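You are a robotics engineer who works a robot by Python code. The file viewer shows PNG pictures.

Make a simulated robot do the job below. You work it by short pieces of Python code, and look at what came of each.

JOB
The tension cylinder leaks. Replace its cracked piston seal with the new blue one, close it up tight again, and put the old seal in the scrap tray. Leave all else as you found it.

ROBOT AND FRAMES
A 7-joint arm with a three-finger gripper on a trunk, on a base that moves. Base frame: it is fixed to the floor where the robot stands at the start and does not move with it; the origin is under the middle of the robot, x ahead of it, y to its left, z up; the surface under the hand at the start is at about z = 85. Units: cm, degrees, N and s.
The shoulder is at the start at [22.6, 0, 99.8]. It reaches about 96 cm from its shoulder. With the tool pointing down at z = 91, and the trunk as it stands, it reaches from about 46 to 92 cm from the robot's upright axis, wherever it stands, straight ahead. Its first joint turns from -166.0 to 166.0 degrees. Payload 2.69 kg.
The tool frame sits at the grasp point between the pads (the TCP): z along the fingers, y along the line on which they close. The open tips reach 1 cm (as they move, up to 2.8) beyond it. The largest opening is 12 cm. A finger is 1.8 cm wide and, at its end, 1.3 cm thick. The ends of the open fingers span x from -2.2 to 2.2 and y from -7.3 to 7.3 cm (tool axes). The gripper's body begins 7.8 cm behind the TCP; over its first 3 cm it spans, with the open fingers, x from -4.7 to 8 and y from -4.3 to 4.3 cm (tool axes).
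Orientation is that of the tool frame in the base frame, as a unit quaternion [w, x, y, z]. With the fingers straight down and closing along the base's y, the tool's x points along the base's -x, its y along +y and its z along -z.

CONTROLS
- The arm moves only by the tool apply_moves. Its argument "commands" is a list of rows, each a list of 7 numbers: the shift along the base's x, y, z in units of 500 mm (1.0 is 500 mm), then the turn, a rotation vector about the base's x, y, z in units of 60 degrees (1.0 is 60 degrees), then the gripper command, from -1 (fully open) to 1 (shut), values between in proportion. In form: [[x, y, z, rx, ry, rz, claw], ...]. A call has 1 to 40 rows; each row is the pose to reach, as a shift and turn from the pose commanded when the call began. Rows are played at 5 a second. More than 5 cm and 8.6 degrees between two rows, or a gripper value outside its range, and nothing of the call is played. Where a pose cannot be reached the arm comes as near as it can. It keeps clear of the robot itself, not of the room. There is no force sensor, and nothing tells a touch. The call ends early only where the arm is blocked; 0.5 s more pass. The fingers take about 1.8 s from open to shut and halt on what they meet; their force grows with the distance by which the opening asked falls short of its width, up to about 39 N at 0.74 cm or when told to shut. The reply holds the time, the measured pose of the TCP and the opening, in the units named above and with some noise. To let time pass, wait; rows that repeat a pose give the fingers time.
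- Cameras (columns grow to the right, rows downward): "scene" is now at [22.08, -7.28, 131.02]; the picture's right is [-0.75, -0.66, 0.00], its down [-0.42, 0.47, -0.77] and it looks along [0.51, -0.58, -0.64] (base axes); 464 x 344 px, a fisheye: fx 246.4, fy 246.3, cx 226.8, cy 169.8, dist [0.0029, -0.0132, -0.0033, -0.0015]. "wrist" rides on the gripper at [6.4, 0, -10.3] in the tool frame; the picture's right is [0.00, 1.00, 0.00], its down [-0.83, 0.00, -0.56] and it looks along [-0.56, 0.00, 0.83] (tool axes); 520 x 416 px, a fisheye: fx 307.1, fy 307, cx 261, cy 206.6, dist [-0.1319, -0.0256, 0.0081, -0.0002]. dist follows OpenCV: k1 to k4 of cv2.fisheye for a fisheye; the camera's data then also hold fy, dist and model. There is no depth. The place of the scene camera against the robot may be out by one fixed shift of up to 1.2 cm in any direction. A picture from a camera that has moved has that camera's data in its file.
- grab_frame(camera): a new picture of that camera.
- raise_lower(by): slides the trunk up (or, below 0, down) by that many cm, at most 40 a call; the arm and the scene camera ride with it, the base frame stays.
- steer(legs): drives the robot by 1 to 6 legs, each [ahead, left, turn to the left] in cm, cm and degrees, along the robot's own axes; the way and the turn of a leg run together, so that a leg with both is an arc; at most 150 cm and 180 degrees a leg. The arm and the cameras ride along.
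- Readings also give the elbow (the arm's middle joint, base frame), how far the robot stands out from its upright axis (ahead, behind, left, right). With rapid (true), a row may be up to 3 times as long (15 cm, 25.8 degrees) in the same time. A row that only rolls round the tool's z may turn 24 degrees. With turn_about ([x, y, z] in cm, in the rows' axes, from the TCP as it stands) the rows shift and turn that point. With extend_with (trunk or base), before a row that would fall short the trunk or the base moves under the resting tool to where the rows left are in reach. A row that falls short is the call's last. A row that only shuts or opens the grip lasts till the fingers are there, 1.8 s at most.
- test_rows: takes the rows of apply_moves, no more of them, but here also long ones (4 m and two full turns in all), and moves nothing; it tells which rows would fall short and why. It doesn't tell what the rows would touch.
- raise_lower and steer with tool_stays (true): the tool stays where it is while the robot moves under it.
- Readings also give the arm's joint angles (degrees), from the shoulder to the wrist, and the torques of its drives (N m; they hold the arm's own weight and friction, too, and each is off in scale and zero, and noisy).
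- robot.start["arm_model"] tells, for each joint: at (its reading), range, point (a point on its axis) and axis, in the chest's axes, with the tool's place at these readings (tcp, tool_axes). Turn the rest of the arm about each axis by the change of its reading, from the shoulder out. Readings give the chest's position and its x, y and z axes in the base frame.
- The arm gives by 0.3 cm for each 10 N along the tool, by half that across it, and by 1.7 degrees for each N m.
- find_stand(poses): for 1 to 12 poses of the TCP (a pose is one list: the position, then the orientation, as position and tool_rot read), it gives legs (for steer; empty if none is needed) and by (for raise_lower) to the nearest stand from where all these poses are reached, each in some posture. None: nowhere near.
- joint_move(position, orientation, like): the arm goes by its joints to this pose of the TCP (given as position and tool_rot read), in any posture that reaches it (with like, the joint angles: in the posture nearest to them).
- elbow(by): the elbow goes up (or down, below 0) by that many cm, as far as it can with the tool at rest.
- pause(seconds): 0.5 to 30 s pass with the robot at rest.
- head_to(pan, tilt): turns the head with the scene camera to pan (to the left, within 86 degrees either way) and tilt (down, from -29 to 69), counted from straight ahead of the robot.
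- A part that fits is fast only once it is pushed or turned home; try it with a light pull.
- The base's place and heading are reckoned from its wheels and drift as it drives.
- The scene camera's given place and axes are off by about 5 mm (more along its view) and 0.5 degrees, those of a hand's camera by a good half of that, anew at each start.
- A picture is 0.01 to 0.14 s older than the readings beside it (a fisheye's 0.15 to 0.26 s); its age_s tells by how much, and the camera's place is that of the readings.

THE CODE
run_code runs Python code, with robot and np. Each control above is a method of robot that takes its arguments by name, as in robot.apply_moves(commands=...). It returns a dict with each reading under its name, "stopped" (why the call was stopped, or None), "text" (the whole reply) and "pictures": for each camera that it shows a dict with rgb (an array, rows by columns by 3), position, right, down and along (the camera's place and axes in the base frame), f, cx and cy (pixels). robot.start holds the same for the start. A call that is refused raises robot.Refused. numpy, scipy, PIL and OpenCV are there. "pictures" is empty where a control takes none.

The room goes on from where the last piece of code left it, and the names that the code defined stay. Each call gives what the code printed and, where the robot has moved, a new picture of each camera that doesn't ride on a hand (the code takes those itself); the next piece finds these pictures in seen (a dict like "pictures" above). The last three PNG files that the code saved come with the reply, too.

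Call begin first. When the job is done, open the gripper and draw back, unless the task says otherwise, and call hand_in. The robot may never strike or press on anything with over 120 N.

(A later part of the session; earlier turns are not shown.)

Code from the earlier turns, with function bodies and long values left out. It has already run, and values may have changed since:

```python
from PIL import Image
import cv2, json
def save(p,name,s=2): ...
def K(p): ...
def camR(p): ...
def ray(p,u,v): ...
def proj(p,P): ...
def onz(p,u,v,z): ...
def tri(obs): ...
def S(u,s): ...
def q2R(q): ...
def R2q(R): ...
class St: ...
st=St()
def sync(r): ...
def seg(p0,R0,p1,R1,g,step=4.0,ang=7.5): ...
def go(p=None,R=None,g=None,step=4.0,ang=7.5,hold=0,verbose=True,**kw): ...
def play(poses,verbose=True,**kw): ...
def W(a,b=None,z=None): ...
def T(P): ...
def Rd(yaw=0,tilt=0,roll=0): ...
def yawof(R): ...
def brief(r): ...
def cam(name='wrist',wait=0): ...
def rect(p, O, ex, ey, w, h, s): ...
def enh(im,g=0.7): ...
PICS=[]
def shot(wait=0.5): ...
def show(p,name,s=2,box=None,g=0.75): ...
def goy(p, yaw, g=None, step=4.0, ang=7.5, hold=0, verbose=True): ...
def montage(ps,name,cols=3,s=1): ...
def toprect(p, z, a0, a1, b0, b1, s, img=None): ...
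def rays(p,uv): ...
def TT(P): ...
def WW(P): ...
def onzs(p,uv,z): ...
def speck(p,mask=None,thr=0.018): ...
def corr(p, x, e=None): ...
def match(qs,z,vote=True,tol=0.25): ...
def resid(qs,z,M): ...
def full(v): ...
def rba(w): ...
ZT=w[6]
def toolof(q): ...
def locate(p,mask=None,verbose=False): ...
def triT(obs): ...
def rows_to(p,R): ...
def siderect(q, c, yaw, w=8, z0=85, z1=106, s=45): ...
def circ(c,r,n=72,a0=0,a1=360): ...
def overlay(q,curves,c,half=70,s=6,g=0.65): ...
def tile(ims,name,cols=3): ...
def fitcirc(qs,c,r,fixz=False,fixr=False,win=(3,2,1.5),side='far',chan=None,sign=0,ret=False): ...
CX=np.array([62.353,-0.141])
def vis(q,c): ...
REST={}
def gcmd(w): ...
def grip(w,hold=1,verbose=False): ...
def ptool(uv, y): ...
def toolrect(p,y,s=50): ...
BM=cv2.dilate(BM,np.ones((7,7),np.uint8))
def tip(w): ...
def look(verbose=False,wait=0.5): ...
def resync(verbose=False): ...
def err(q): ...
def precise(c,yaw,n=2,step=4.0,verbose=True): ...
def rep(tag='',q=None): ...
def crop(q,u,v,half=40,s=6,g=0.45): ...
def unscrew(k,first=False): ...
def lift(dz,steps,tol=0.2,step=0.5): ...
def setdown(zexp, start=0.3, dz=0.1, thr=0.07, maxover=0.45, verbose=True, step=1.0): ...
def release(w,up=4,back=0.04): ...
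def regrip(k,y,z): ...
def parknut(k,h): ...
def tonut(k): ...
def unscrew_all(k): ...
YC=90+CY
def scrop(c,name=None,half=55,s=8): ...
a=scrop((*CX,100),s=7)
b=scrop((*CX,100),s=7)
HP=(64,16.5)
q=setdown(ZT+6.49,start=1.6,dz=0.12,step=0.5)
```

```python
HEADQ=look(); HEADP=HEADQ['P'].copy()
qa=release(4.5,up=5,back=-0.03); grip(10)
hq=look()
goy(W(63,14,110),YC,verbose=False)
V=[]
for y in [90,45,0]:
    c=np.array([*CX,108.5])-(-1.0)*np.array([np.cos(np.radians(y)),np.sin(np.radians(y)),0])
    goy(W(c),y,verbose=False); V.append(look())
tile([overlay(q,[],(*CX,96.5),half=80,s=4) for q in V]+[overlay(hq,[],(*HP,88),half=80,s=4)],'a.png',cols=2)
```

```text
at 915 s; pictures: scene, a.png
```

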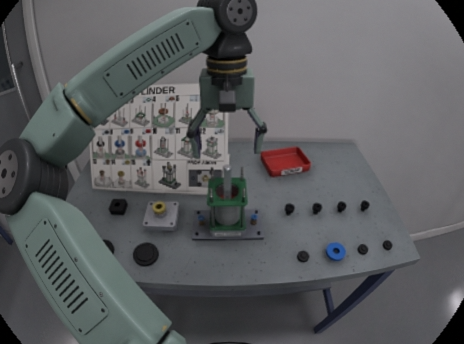

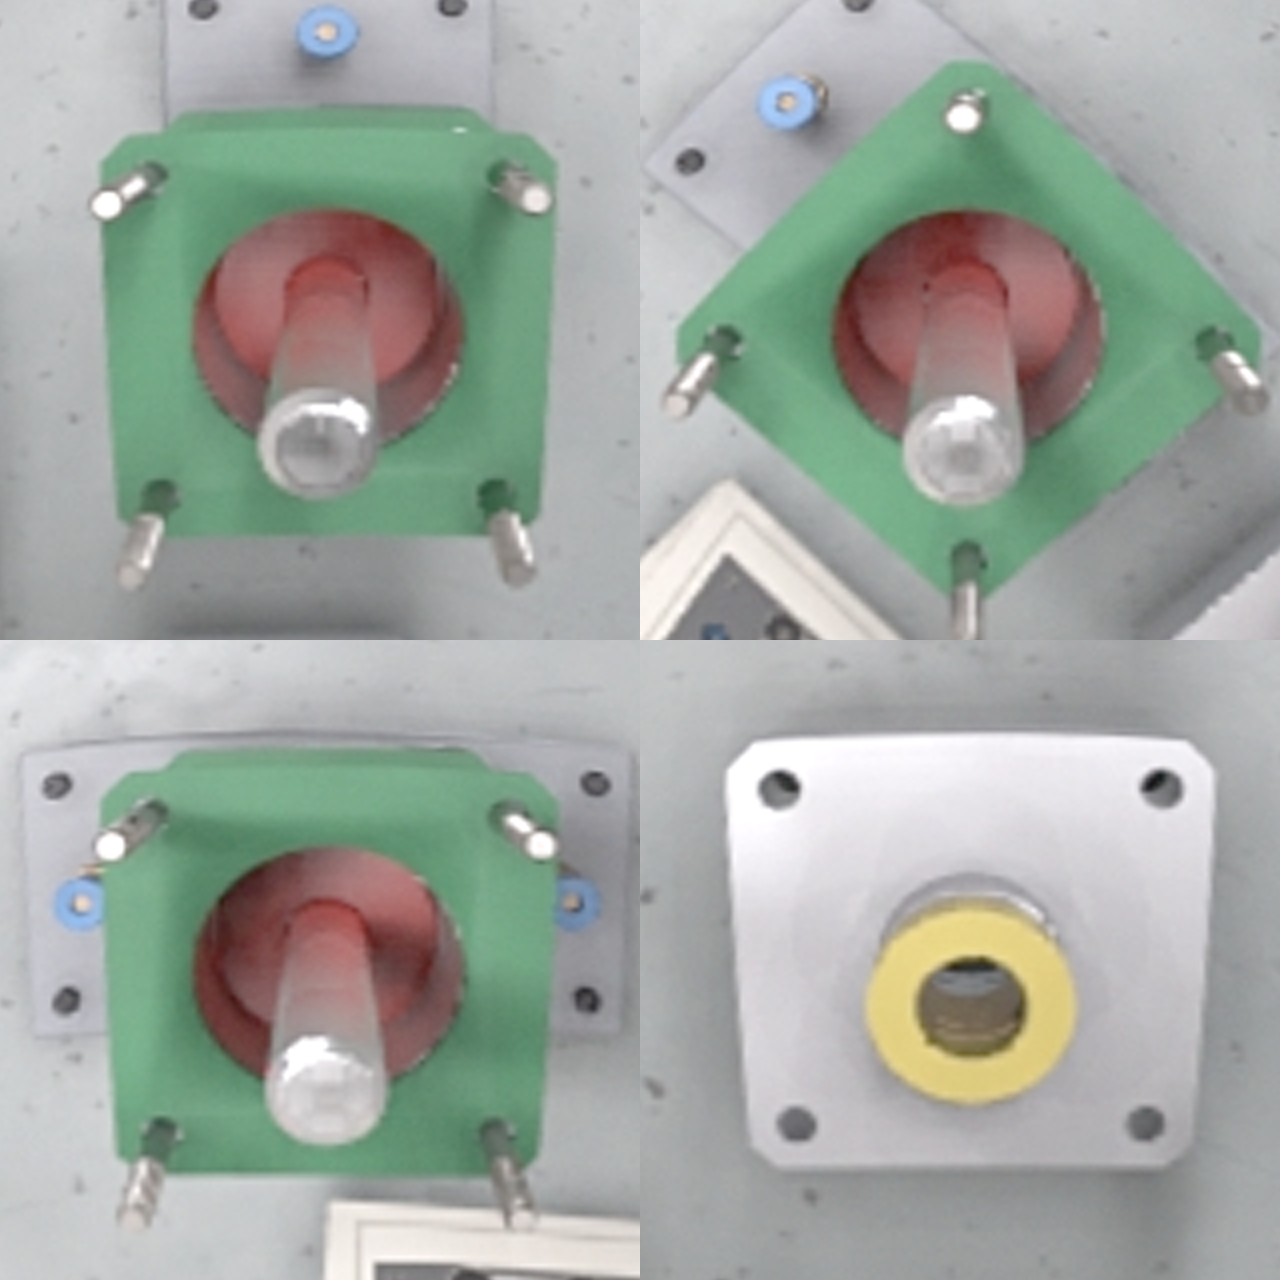

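```python
grip(9.2); goy(W(*CX,108),YC,verbose=False)
precise((*CX,101.0),YC,step=1.5); q=precise((*CX,98.78),YC,step=0.8)
qa=look(); grip(7.6); qg=rep('grip')
ok=lift(0.9,3); q=look(); tile([overlay(x,[],(*CX,97.2),half=130,s=3) for x in (qg,q)],'a.png',cols=2); scrop((*CX,97),'b.png',half=45)
```

```text
at [ 62.37  -0.11 100.97] off [ 0.02  0.03 -0.03] rot [-0.26  0.    0.2 ] n 77 j [-64, 113, 70, 113, 61, 97, 34]
at [62.44 -0.09 98.78] off [ 0.08  0.05 -0.  ] rot [-0.19  0.31 -0.1 ] n 64 j [-64, 111, 73, 115, 63, 96, 33]
grip P [62.42 -0.09 98.79] d [0.06 0.05 0.01] dr [-0.19  0.34 -0.1 ] open 8.19 tq [-0.23, 16.45, -10.02, -2.91, 0.05, -0.01, 0.02] n 65
 lift 0.30 d [ 0.04 -0.01 -0.05] dr [-0.15  0.27 -0.1 ] open 8.19 n 67
 lift 0.60 d [ 0.05 -0.01 -0.05] dr [-0.17  0.29 -0.11] open 8.19 n 68
 lift 0.90 d [ 0.05  0.   -0.  ] dr [-0.17  0.26 -0.1 ] open 8.19 n 68
at 932 s; pictures: scene, a.png, b.png
```

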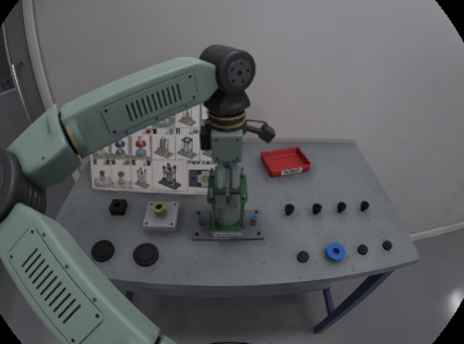

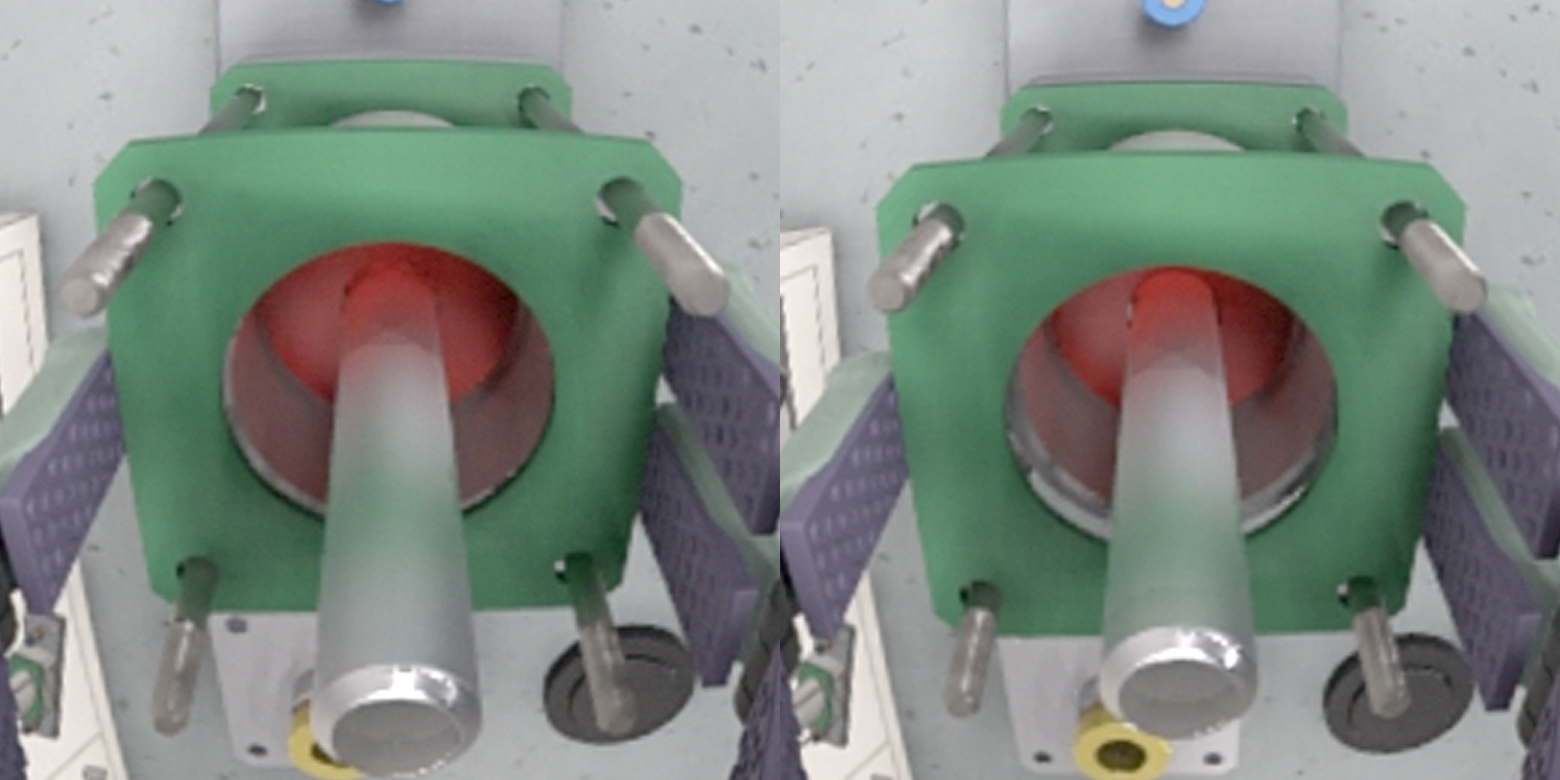

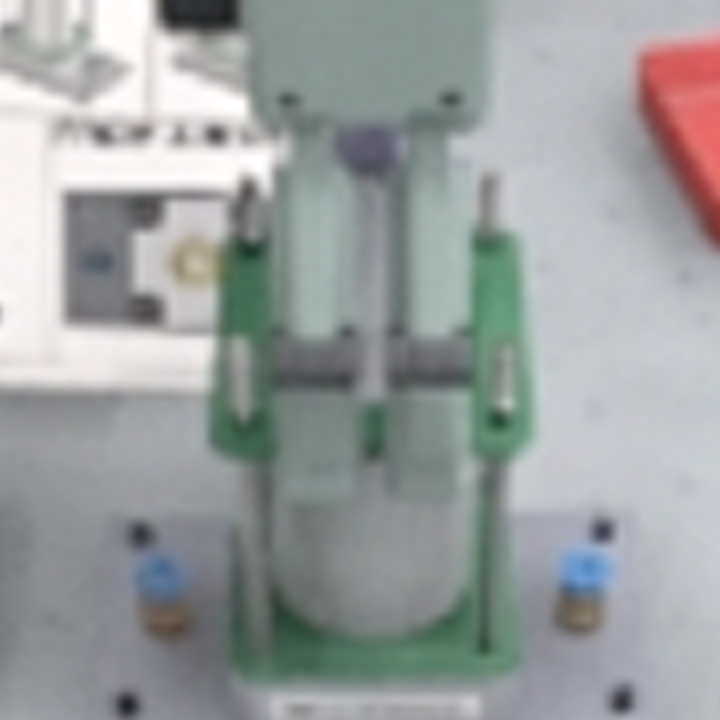

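```python
ok=lift(3.6,4,step=0.4)
if ok:
    GQ=look()
    goy(W(*CX,109.5),YC,step=1.0,verbose=False)
    L1=REST['L1'][:2]; L2=REST['L2'][:2]
    goy(W(*L2,109),YC,step=2.0); goy(W(*L2,92),YC,step=2.0,verbose=False)
    q=precise((*L2,89.0),YC,step=1); show(q,'a.png',2)
    q=setdown(87.64,start=0.8,dz=0.12,step=0.5,maxover=0.25)
    show(look(),'b.png',2)
```

```text
lift 0.90 d [ 0.05 -0.03  0.05] dr [-0.17  0.27 -0.07] open 8.19 n 71
 lift 1.80 d [ 0.05 -0.06  0.02] dr [-0.18  0.29 -0.09] open 8.19 n 70
 lift 2.70 d [-0.02  0.01  0.15] dr [-0.15  0.2  -0.11] open 8.19 n 69
 lift 3.60 d [ 0.08 -0.09  0.18] dr [-0.16  0.27 -0.1 ] open 8.19 n 69
t 944.0 T[ 53.01  30.2  109.04] yaw 90.6 zax [-0.008, -0.005, -1.0] open 8.19 j [-99, 111, 63, 98, 63, 112, 80] tq [-0.13, 19.88, -9.89, -2.12, 0.11, -0.02, -0.07] stop None
at [53.01 30.25 88.99] off [-0.04 -0.06 -0.01] rot [ 0.29 -0.26 -0.1 ] n 28 j [-104, 100, 82, 116, 77, 93, 77]
 contact at z 87.800 (expected 87.640) defl 0.08 P [53.01 30.24 87.8 ] dr [ 0.29 -0.17 -0.12]
at 957 s; pictures: scene, a.png, b.png
```

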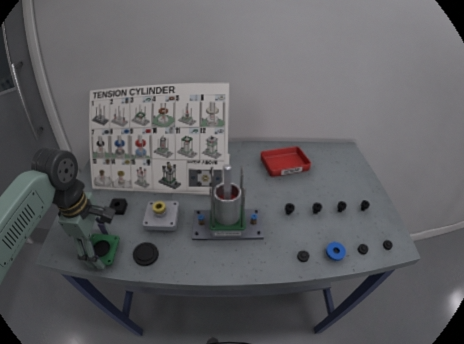

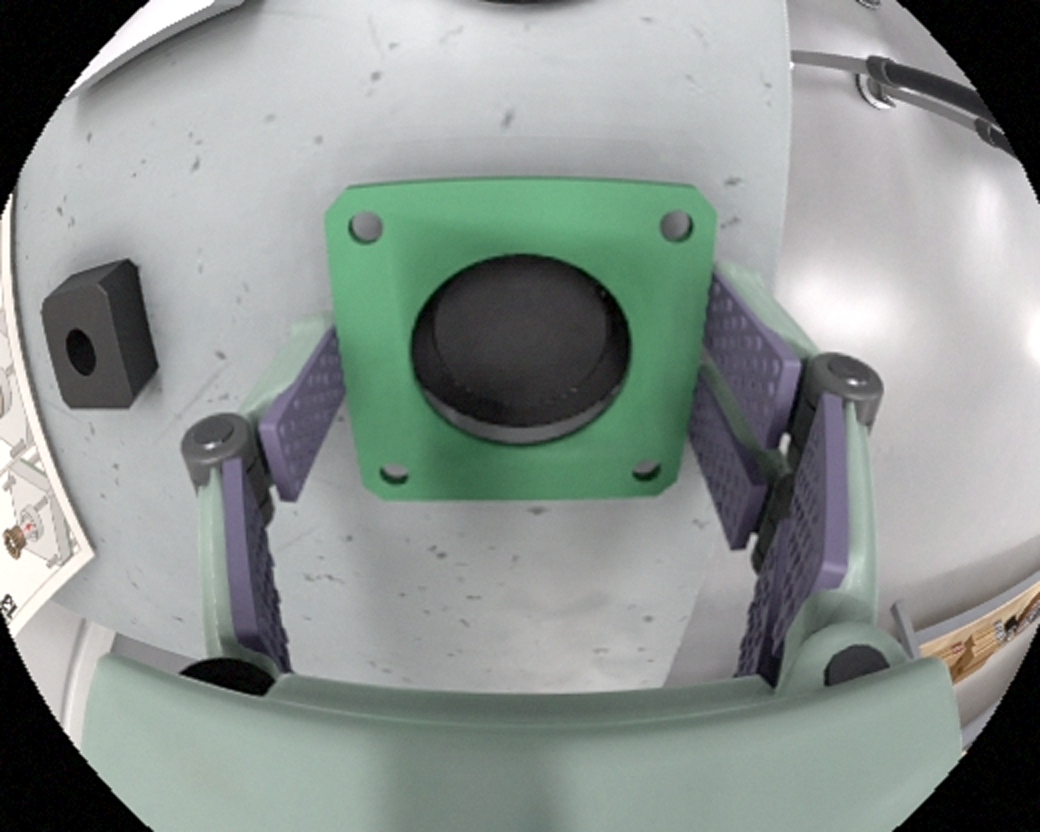

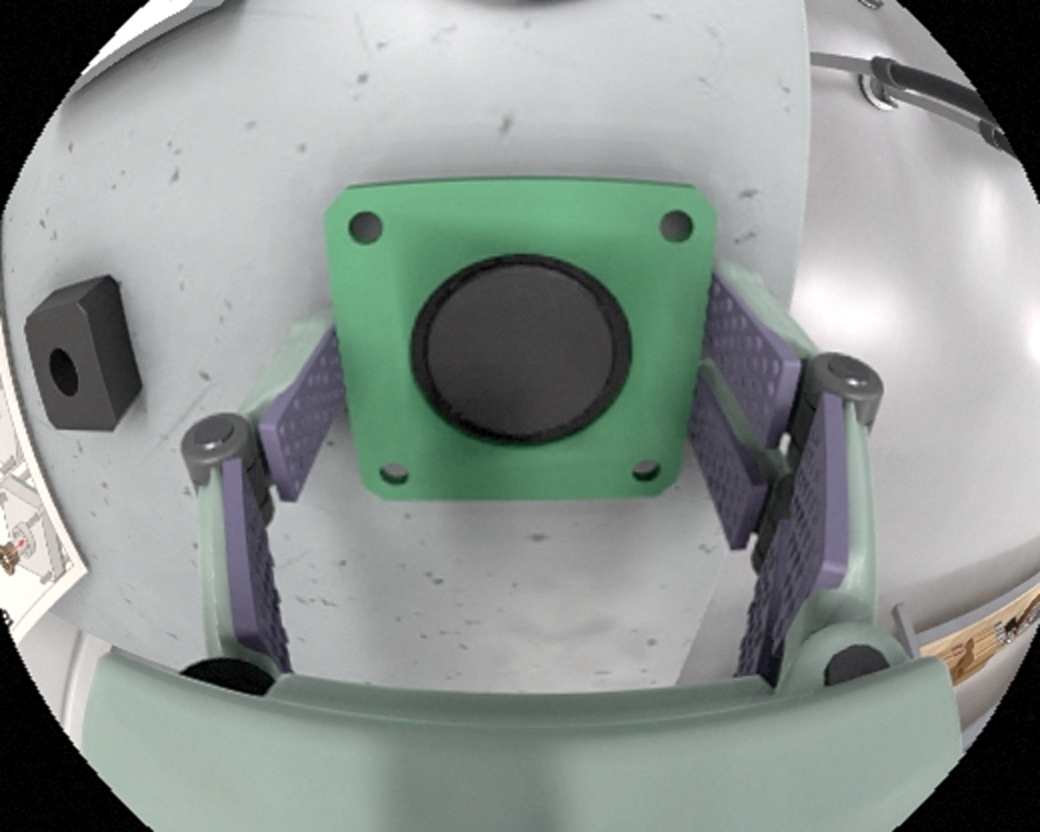

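```python
GASQ=look(); GASP=GASQ['P'].copy()
release(9.2,up=5); gq=look()
goy(W(54,28,108),YC,verbose=False); grip(6.9); goy(W(*CX,108.5),YC,verbose=False)
V0=look()
precise((*CX,100.3),YC,step=1.5); q=precise((*CX,97.0),YC,step=0.8)
grip(5.2); qg=rep('grip')
ok=lift(0.6,4,tol=0.25); q=look(); tile([overlay(x,[circ((*CX,103.89),0.6,24)],(*CX,97.2),half=130,s=3) for x in (qg,q)]+[overlay(gq,[],(*L2,86),half=130,s=3),overlay(V0,[],(*CX,97),half=130,s=3)],'a.png',cols=2); scrop((*CX,95),'b.png',half=45)
```

```text
at [ 62.31  -0.11 100.29] off [-0.04  0.03 -0.01] rot [0.03 0.27 0.18] n 77 j [-63, 111, 70, 114, 62, 98, 33]
at [62.38 -0.15 97.06] off [ 0.03 -0.01  0.06] rot [ 0.09 -0.02 -0.15] n 61 j [-63, 109, 74, 117, 65, 95, 32]
grip P [62.39 -0.15 97.06] d [ 0.03 -0.01  0.06] dr [ 0.08  0.01 -0.12] open 5.69 tq [0.16, 17.13, -9.62, -2.48, -0.06, -0.01, 0.0] n 63
 lift 0.15 d [-0.05 -0.02 -0.04] dr [ 0.05 -0.1  -0.12] open 5.69 n 63
 lift 0.30 d [-0.04 -0.02 -0.04] dr [ 0.07 -0.04 -0.14] open 5.69 n 62
 lift 0.45 d [-0.03 -0.02 -0.04] dr [ 0.05  0.01 -0.14] open 5.69 n 62
 lift 0.60 d [-0.04 -0.02  0.02] dr [ 0.06 -0.03 -0.15] open 5.69 n 61
at 980 s; pictures: scene, a.png, b.png
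```

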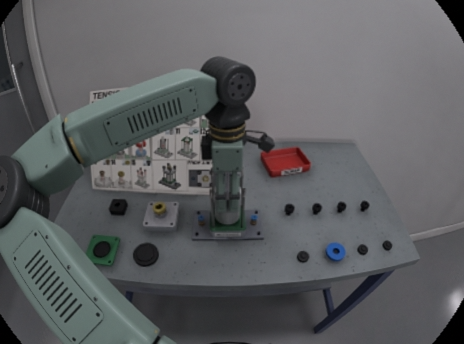

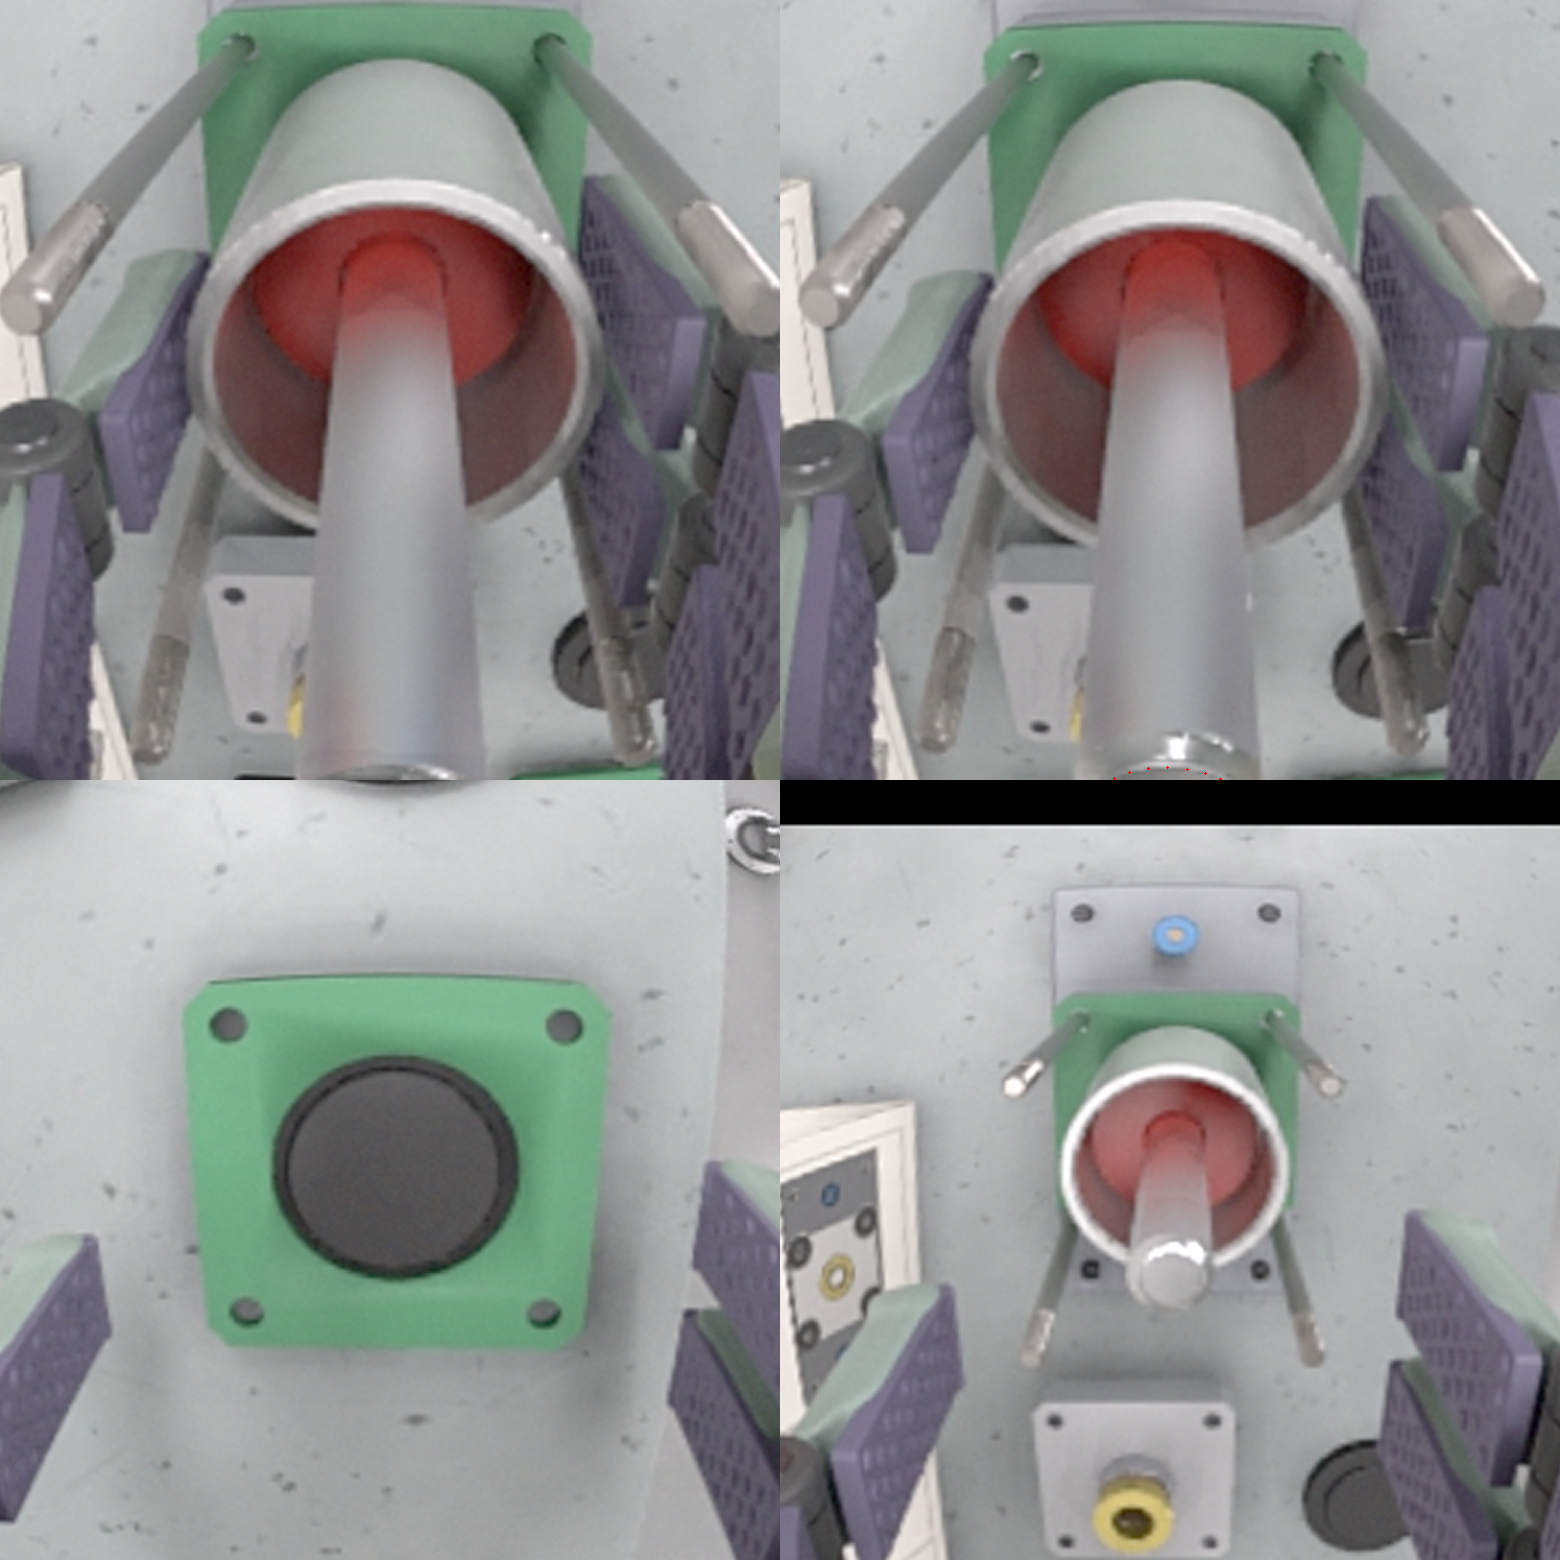

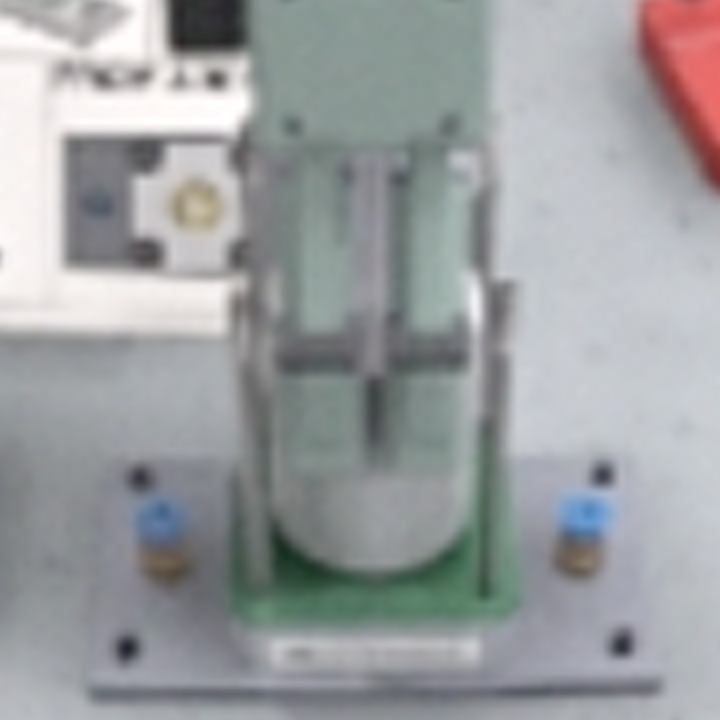

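```python
TUBEQ=q
ok=lift(5.4,6,step=0.4); a=scrop((*CX,95),half=45)
if ok: ok=lift(10.6,5,step=0.6)
b=scrop((*CX,98),half=45); tile([a,b],'b.png',cols=2); show(look(),'a.png',2); print(TT(st.p))
```

```text
lift 0.90 d [0.06 0.01 0.05] dr [ 0.11 -0.   -0.14] open 5.69 n 67
 lift 1.80 d [ 0.   -0.05  0.04] dr [ 0.05 -0.03 -0.16] open 5.69 n 70
 lift 2.70 d [ 0.01 -0.04  0.03] dr [ 0.07 -0.05 -0.12] open 5.69 n 73
 lift 3.60 d [-0.05 -0.04  0.11] dr [ 0.   -0.01 -0.14] open 5.69 n 71
 lift 4.50 d [ 0.01 -0.05  0.08] dr [ 0.01 -0.06 -0.12] open 5.69 n 74
 lift 5.40 d [ 0.   -0.1   0.04] dr [ 0.05  0.01 -0.13] open 5.69 n 70
 lift 2.12 d [ 0.01 -0.02  0.12] dr [ 0.05  0.01 -0.12] open 5.69 n 76
 lift 4.24 d [ 0.01 -0.02  0.06] dr [-0.01 -0.   -0.12] open 5.69 n 72
 lift 6.36 d [ 0.   -0.11  0.09] dr [ 0.03 -0.01 -0.13] open 5.69 n 74
 lift 8.48 d [ 0.01 -0.09  0.11] dr [ 0.05 -0.03 -0.16] open 5.69 n 66
 lift 10.60 d [-0.05 -0.05  0.12] dr [ 0.03 -0.02 -0.16] open 5.69 n 61
[ 62.35  -0.14 113.6 ]
at 997 s; pictures: scene, b.png, a.png
```

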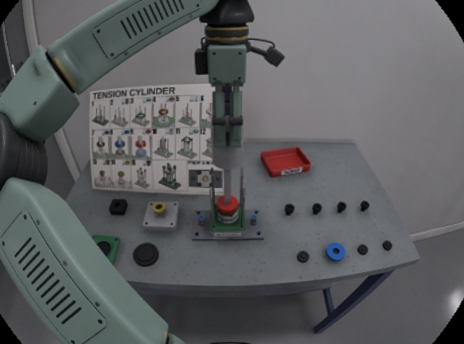

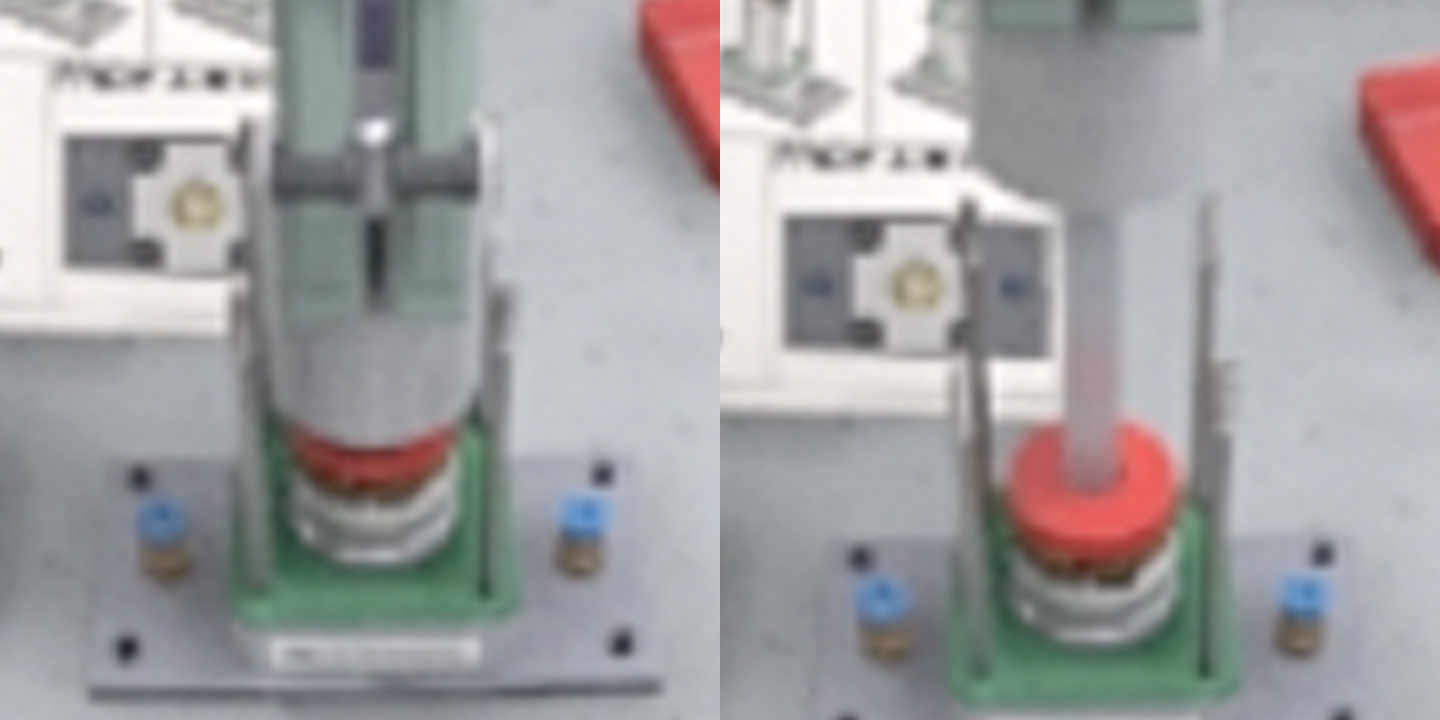

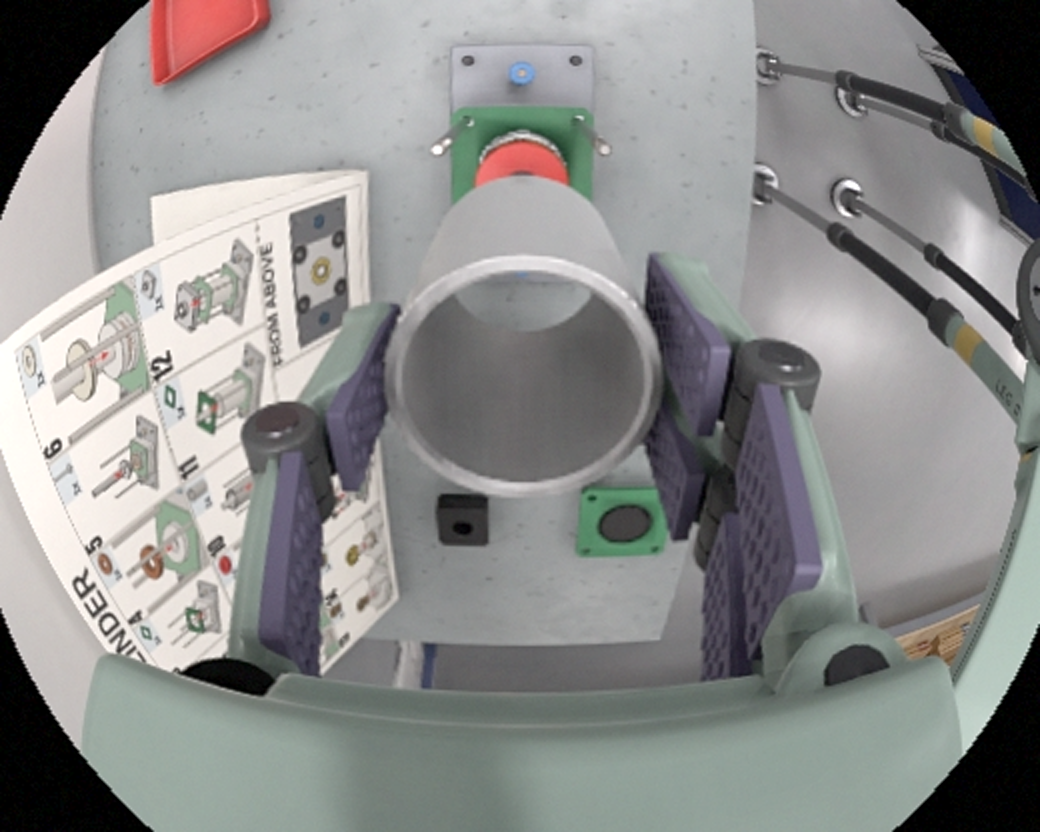

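```python
goy(W(60,11,113.6),YC,step=2,verbose=False); goy(W(*L1,106),YC,step=2,verbose=False); goy(W(*L1,97),YC,step=2,verbose=False)
q=precise((*L1,95.3),YC,step=1)
q=setdown(94.0,start=0.8,dz=0.12,step=0.5,maxover=0.3)
if q is not None:
    TUBEP=q['P'].copy(); TUBEQ2=q
    release(6.9,up=6); tq_=look(); show(tq_,'c.png',2)
    goy(W(55,17,109),YC,verbose=False); goy(W(61,-13,109),YC,verbose=False); grip(12)
    go(W(62.3,-11,99),Rd(90,22)); go(W(62.3,-7.5,92.5),Rd(90,28)); s2=look(True)
    Image.fromarray(siderect(s2,CX+[0,-2.4],90,w=4.5,z0=87,z1=96,s=120)).save('a.png'); show(s2,'b.png',2.5)
```

```text
at [53.23 18.78 95.22] off [ 0.07 -0.02 -0.08] rot [0.01 0.04 0.4 ] n 31 j [-98, 104, 71, 125, 67, 97, 58]
 contact at z 93.953 (expected 94.000) defl 0.15 P [53.27 18.69 93.95] dr [0.02 0.08 0.42]
t 1022.6 T[ 62.24 -11.2   98.96] yaw 90.5 zax [0.002, 0.377, -0.926] open 11.98 j [-34, 119, 83, 108, 66, 108, 15] tq [-0.41, 17.55, -9.69, -3.69, 0.09, 0.76, 0.07] stop None
t 1023.5 T[62.19 -7.86 92.53] yaw 90.5 zax [-0.0, 0.467, -0.884] open 11.98 j [-34, 116, 91, 114, 73, 106, 13] tq [0.14, 18.49, -9.26, -2.8, 0.14, 0.86, 0.08] stop None
loc n 67 e [ 0.04  0.01 -0.04  0.09 -0.05 -0.07] tool [62.26 -7.84 92.55] minus cmd [-0.04 -0.34  0.05] rot err [-0.18 -0.19  0.25]
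at 1024 s; pictures: scene, c.png, a.png, b.png
```

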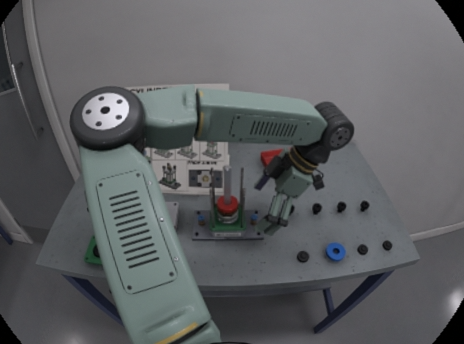

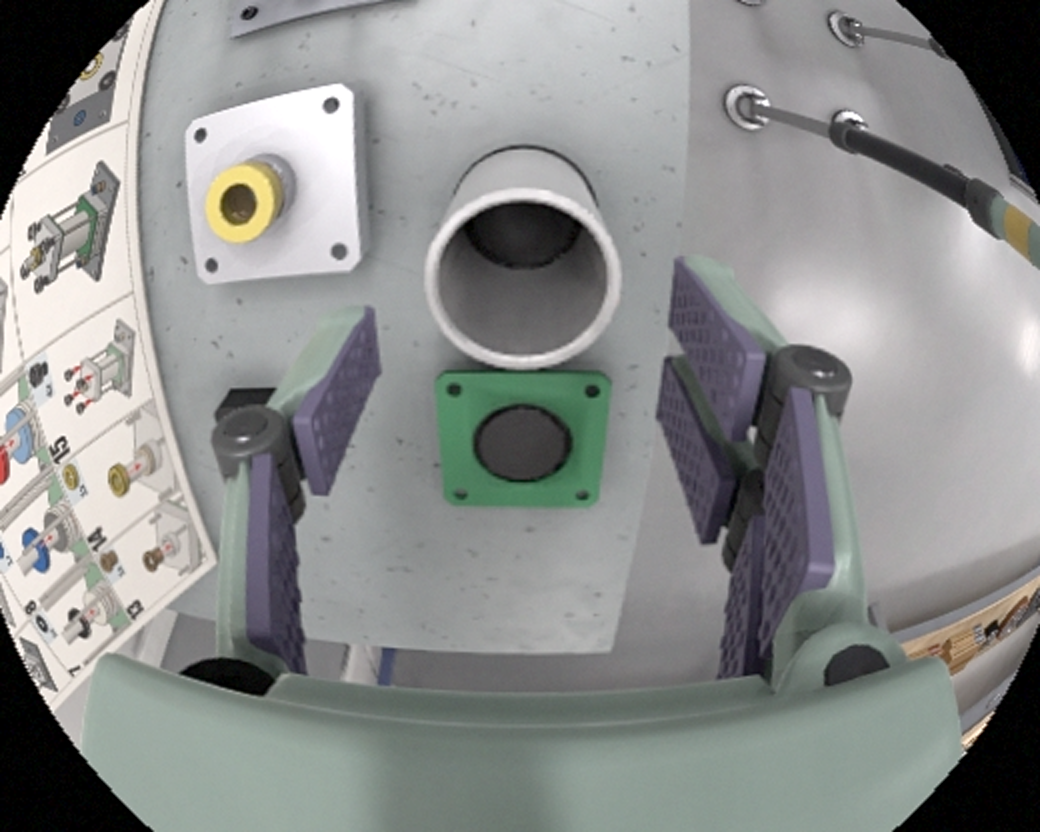

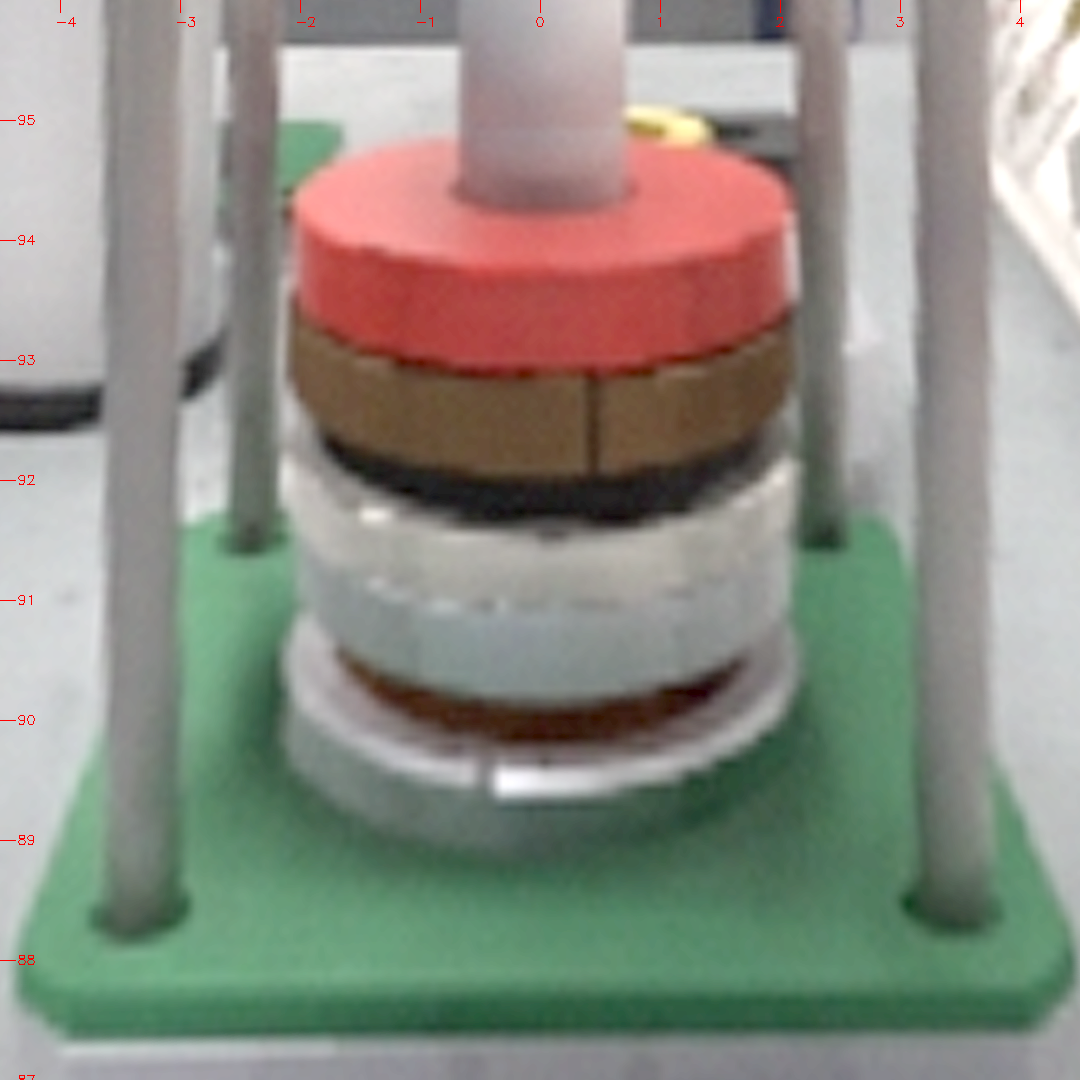

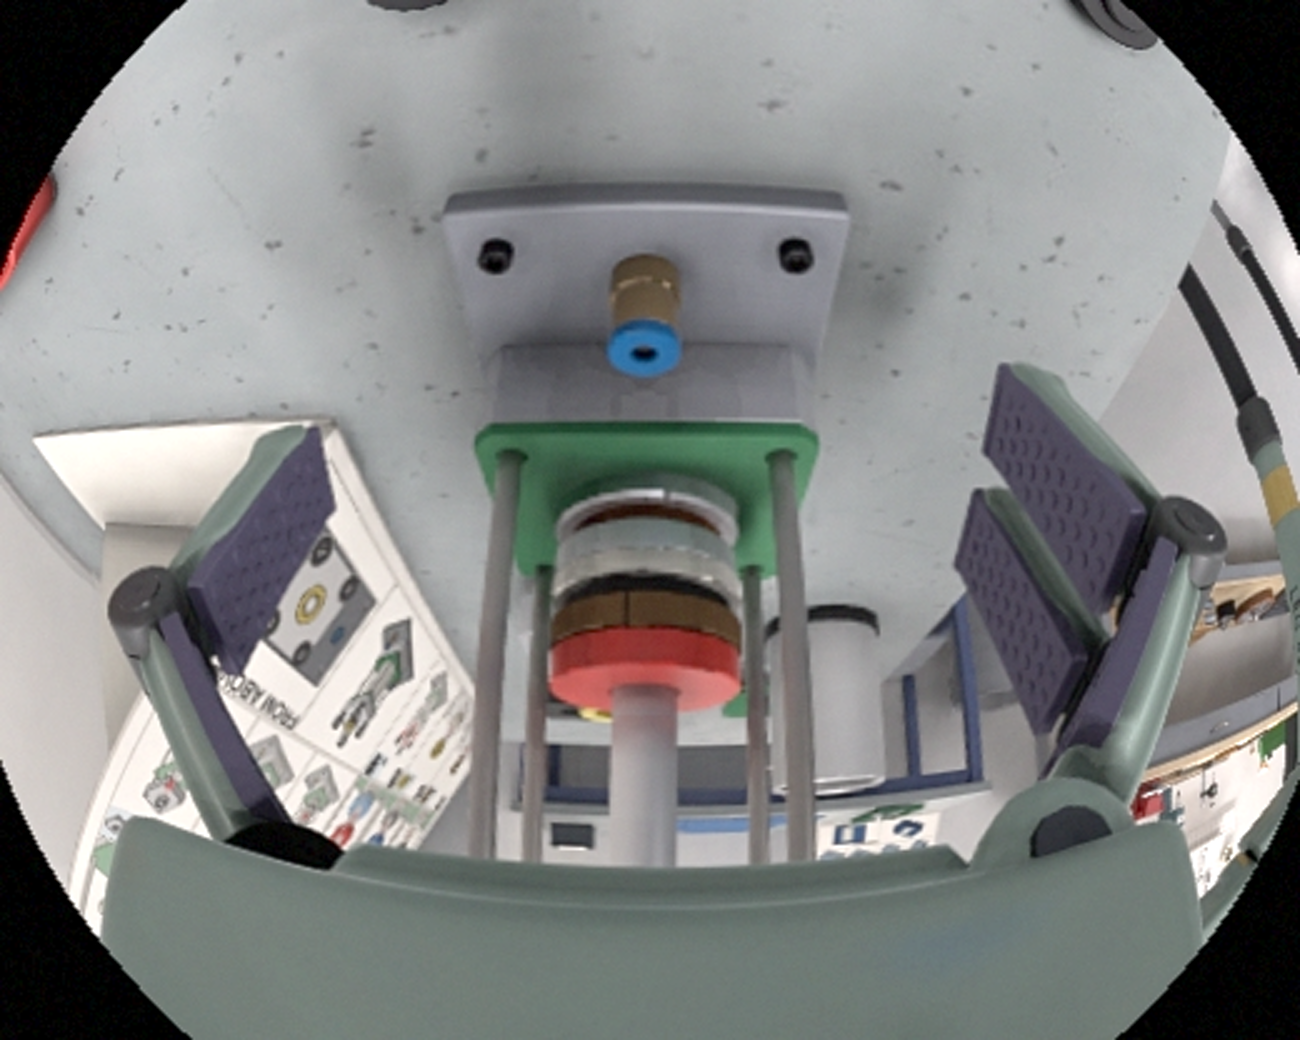

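```python
go(W(62.3,-12,100),Rd(90,22),verbose=False); st.yaw=90
goy(W(61,-13,109),YC,verbose=False); grip(5.6); goy(W(*CX,109),YC,verbose=False)
precise((*CX,104.5),YC,step=1.5); precise((*CX,99),YC,step=1.0); q=precise((*CX,96.7),YC,step=0.6)
q=setdown(96.1,start=0.4,dz=0.08,thr=0.09,maxover=0.9)
q=look(); show(q,'a.png',2.5); scrop((*CX,96),'b.png',half=45)
```

```text
at [ 62.38  -0.19 104.46] off [ 0.03 -0.05 -0.04] rot [-0.03 -0.06  0.09] n 74 j [-61, 110, 65, 110, 62, 105, 32]
at [62.31 -0.12 98.99] off [-0.04  0.02 -0.01] rot [ 0.   -0.08  0.06] n 67 j [-62, 106, 69, 115, 66, 101, 30]
at [62.28 -0.08 96.63] off [-0.07  0.06 -0.07] rot [ 0.06 -0.08  0.07] n 60 j [-62, 104, 71, 117, 68, 99, 30]
 contact at z 95.930 (expected 96.100) defl 0.16 P [62.24 -0.07 95.93] dr [-0.01 -0.13  0.06]
at 1050 s; pictures: scene, a.png, b.png
```

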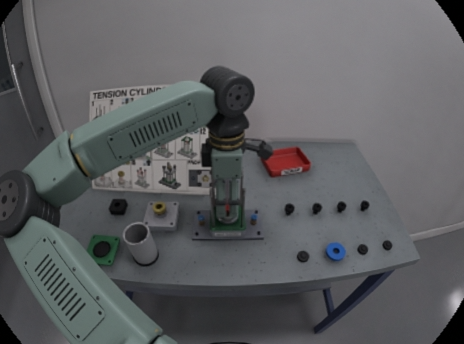

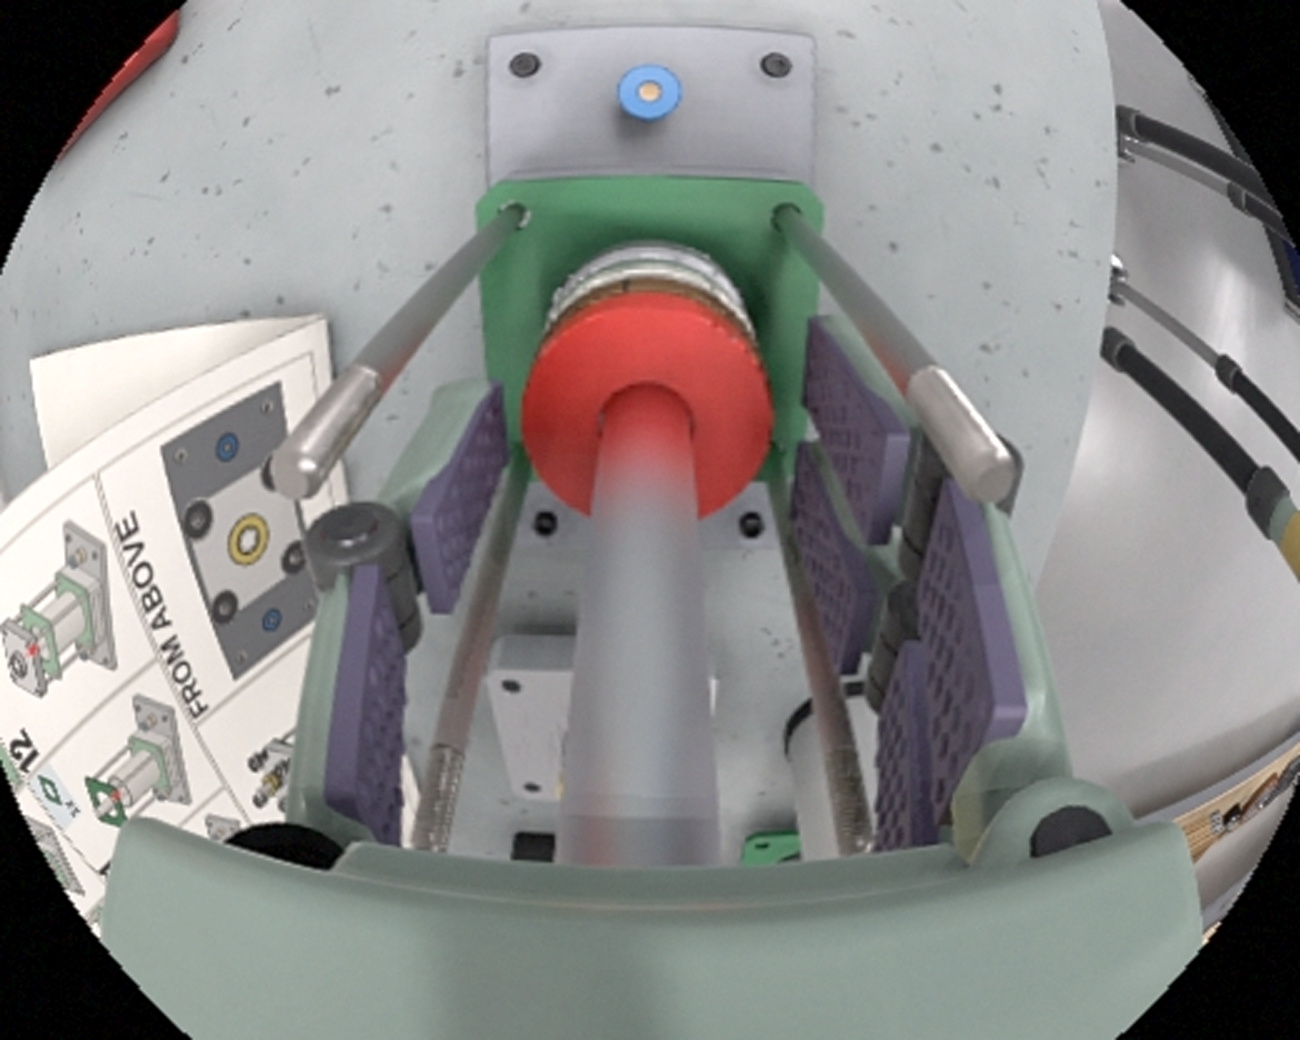

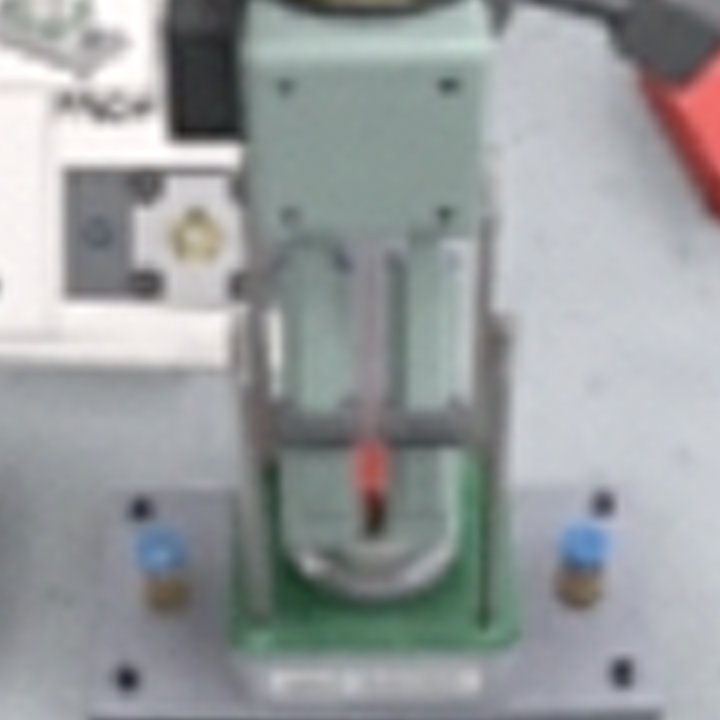

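```python
goy(W(*CX,96.5),YC,verbose=False); q=precise((*CX,96.3),YC,n=3); goy(W(*CX,96.0),YC,verbose=False)
qa=rep('open'); grip(4.25); qg=rep('grip')
ok=lift(0.9,5,tol=0.3); q=look(); tile([overlay(x,[circ((*CX,93.75),2.36,36)],(*CX,94),half=110,s=3) for x in (qg,q)],'a.png',cols=2); scrop((*CX,94),'b.png',half=35,s=10)
```

```text
at [62.3  -0.19 96.38] off [-0.06 -0.05  0.08] rot [-0.02 -0.25  0.27] n 62 j [-62, 104, 72, 118, 69, 99, 30]
open P [62.29 -0.21 96.08] d [-0.06 -0.06  0.08] dr [ 0.04 -0.29  0.26] open 5.64 tq [-0.13, 17.46, -9.91, -1.9, 0.05, -0.11, -0.02] n 60
grip P [62.33 -0.21 96.1 ] d [-0.02 -0.06  0.1 ] dr [ 0.01 -0.38  0.28] open 4.64 tq [0.1, 16.87, -9.31, -2.09, -0.25, 0.18, 0.07] n 62
 lift 0.18 d [-0.02 -0.06 -0.07] dr [-0.   -0.34  0.28] open 4.64 n 62
 lift 0.36 d [ 0.03 -0.06 -0.12] dr [-0.03 -0.32  0.29] open 4.64 n 61
 lift 0.54 d [-0.07 -0.07 -0.02] dr [ 0.04 -0.35  0.29] open 4.64 n 61
 lift 0.72 d [ 0.   -0.06  0.01] dr [ 0.01 -0.28  0.29] open 4.64 n 63
 lift 0.90 d [ 0.01 -0.05  0.01] dr [-0.01 -0.32  0.29] open 4.64 n 63
at 1063 s; pictures: scene, a.png, b.png
```

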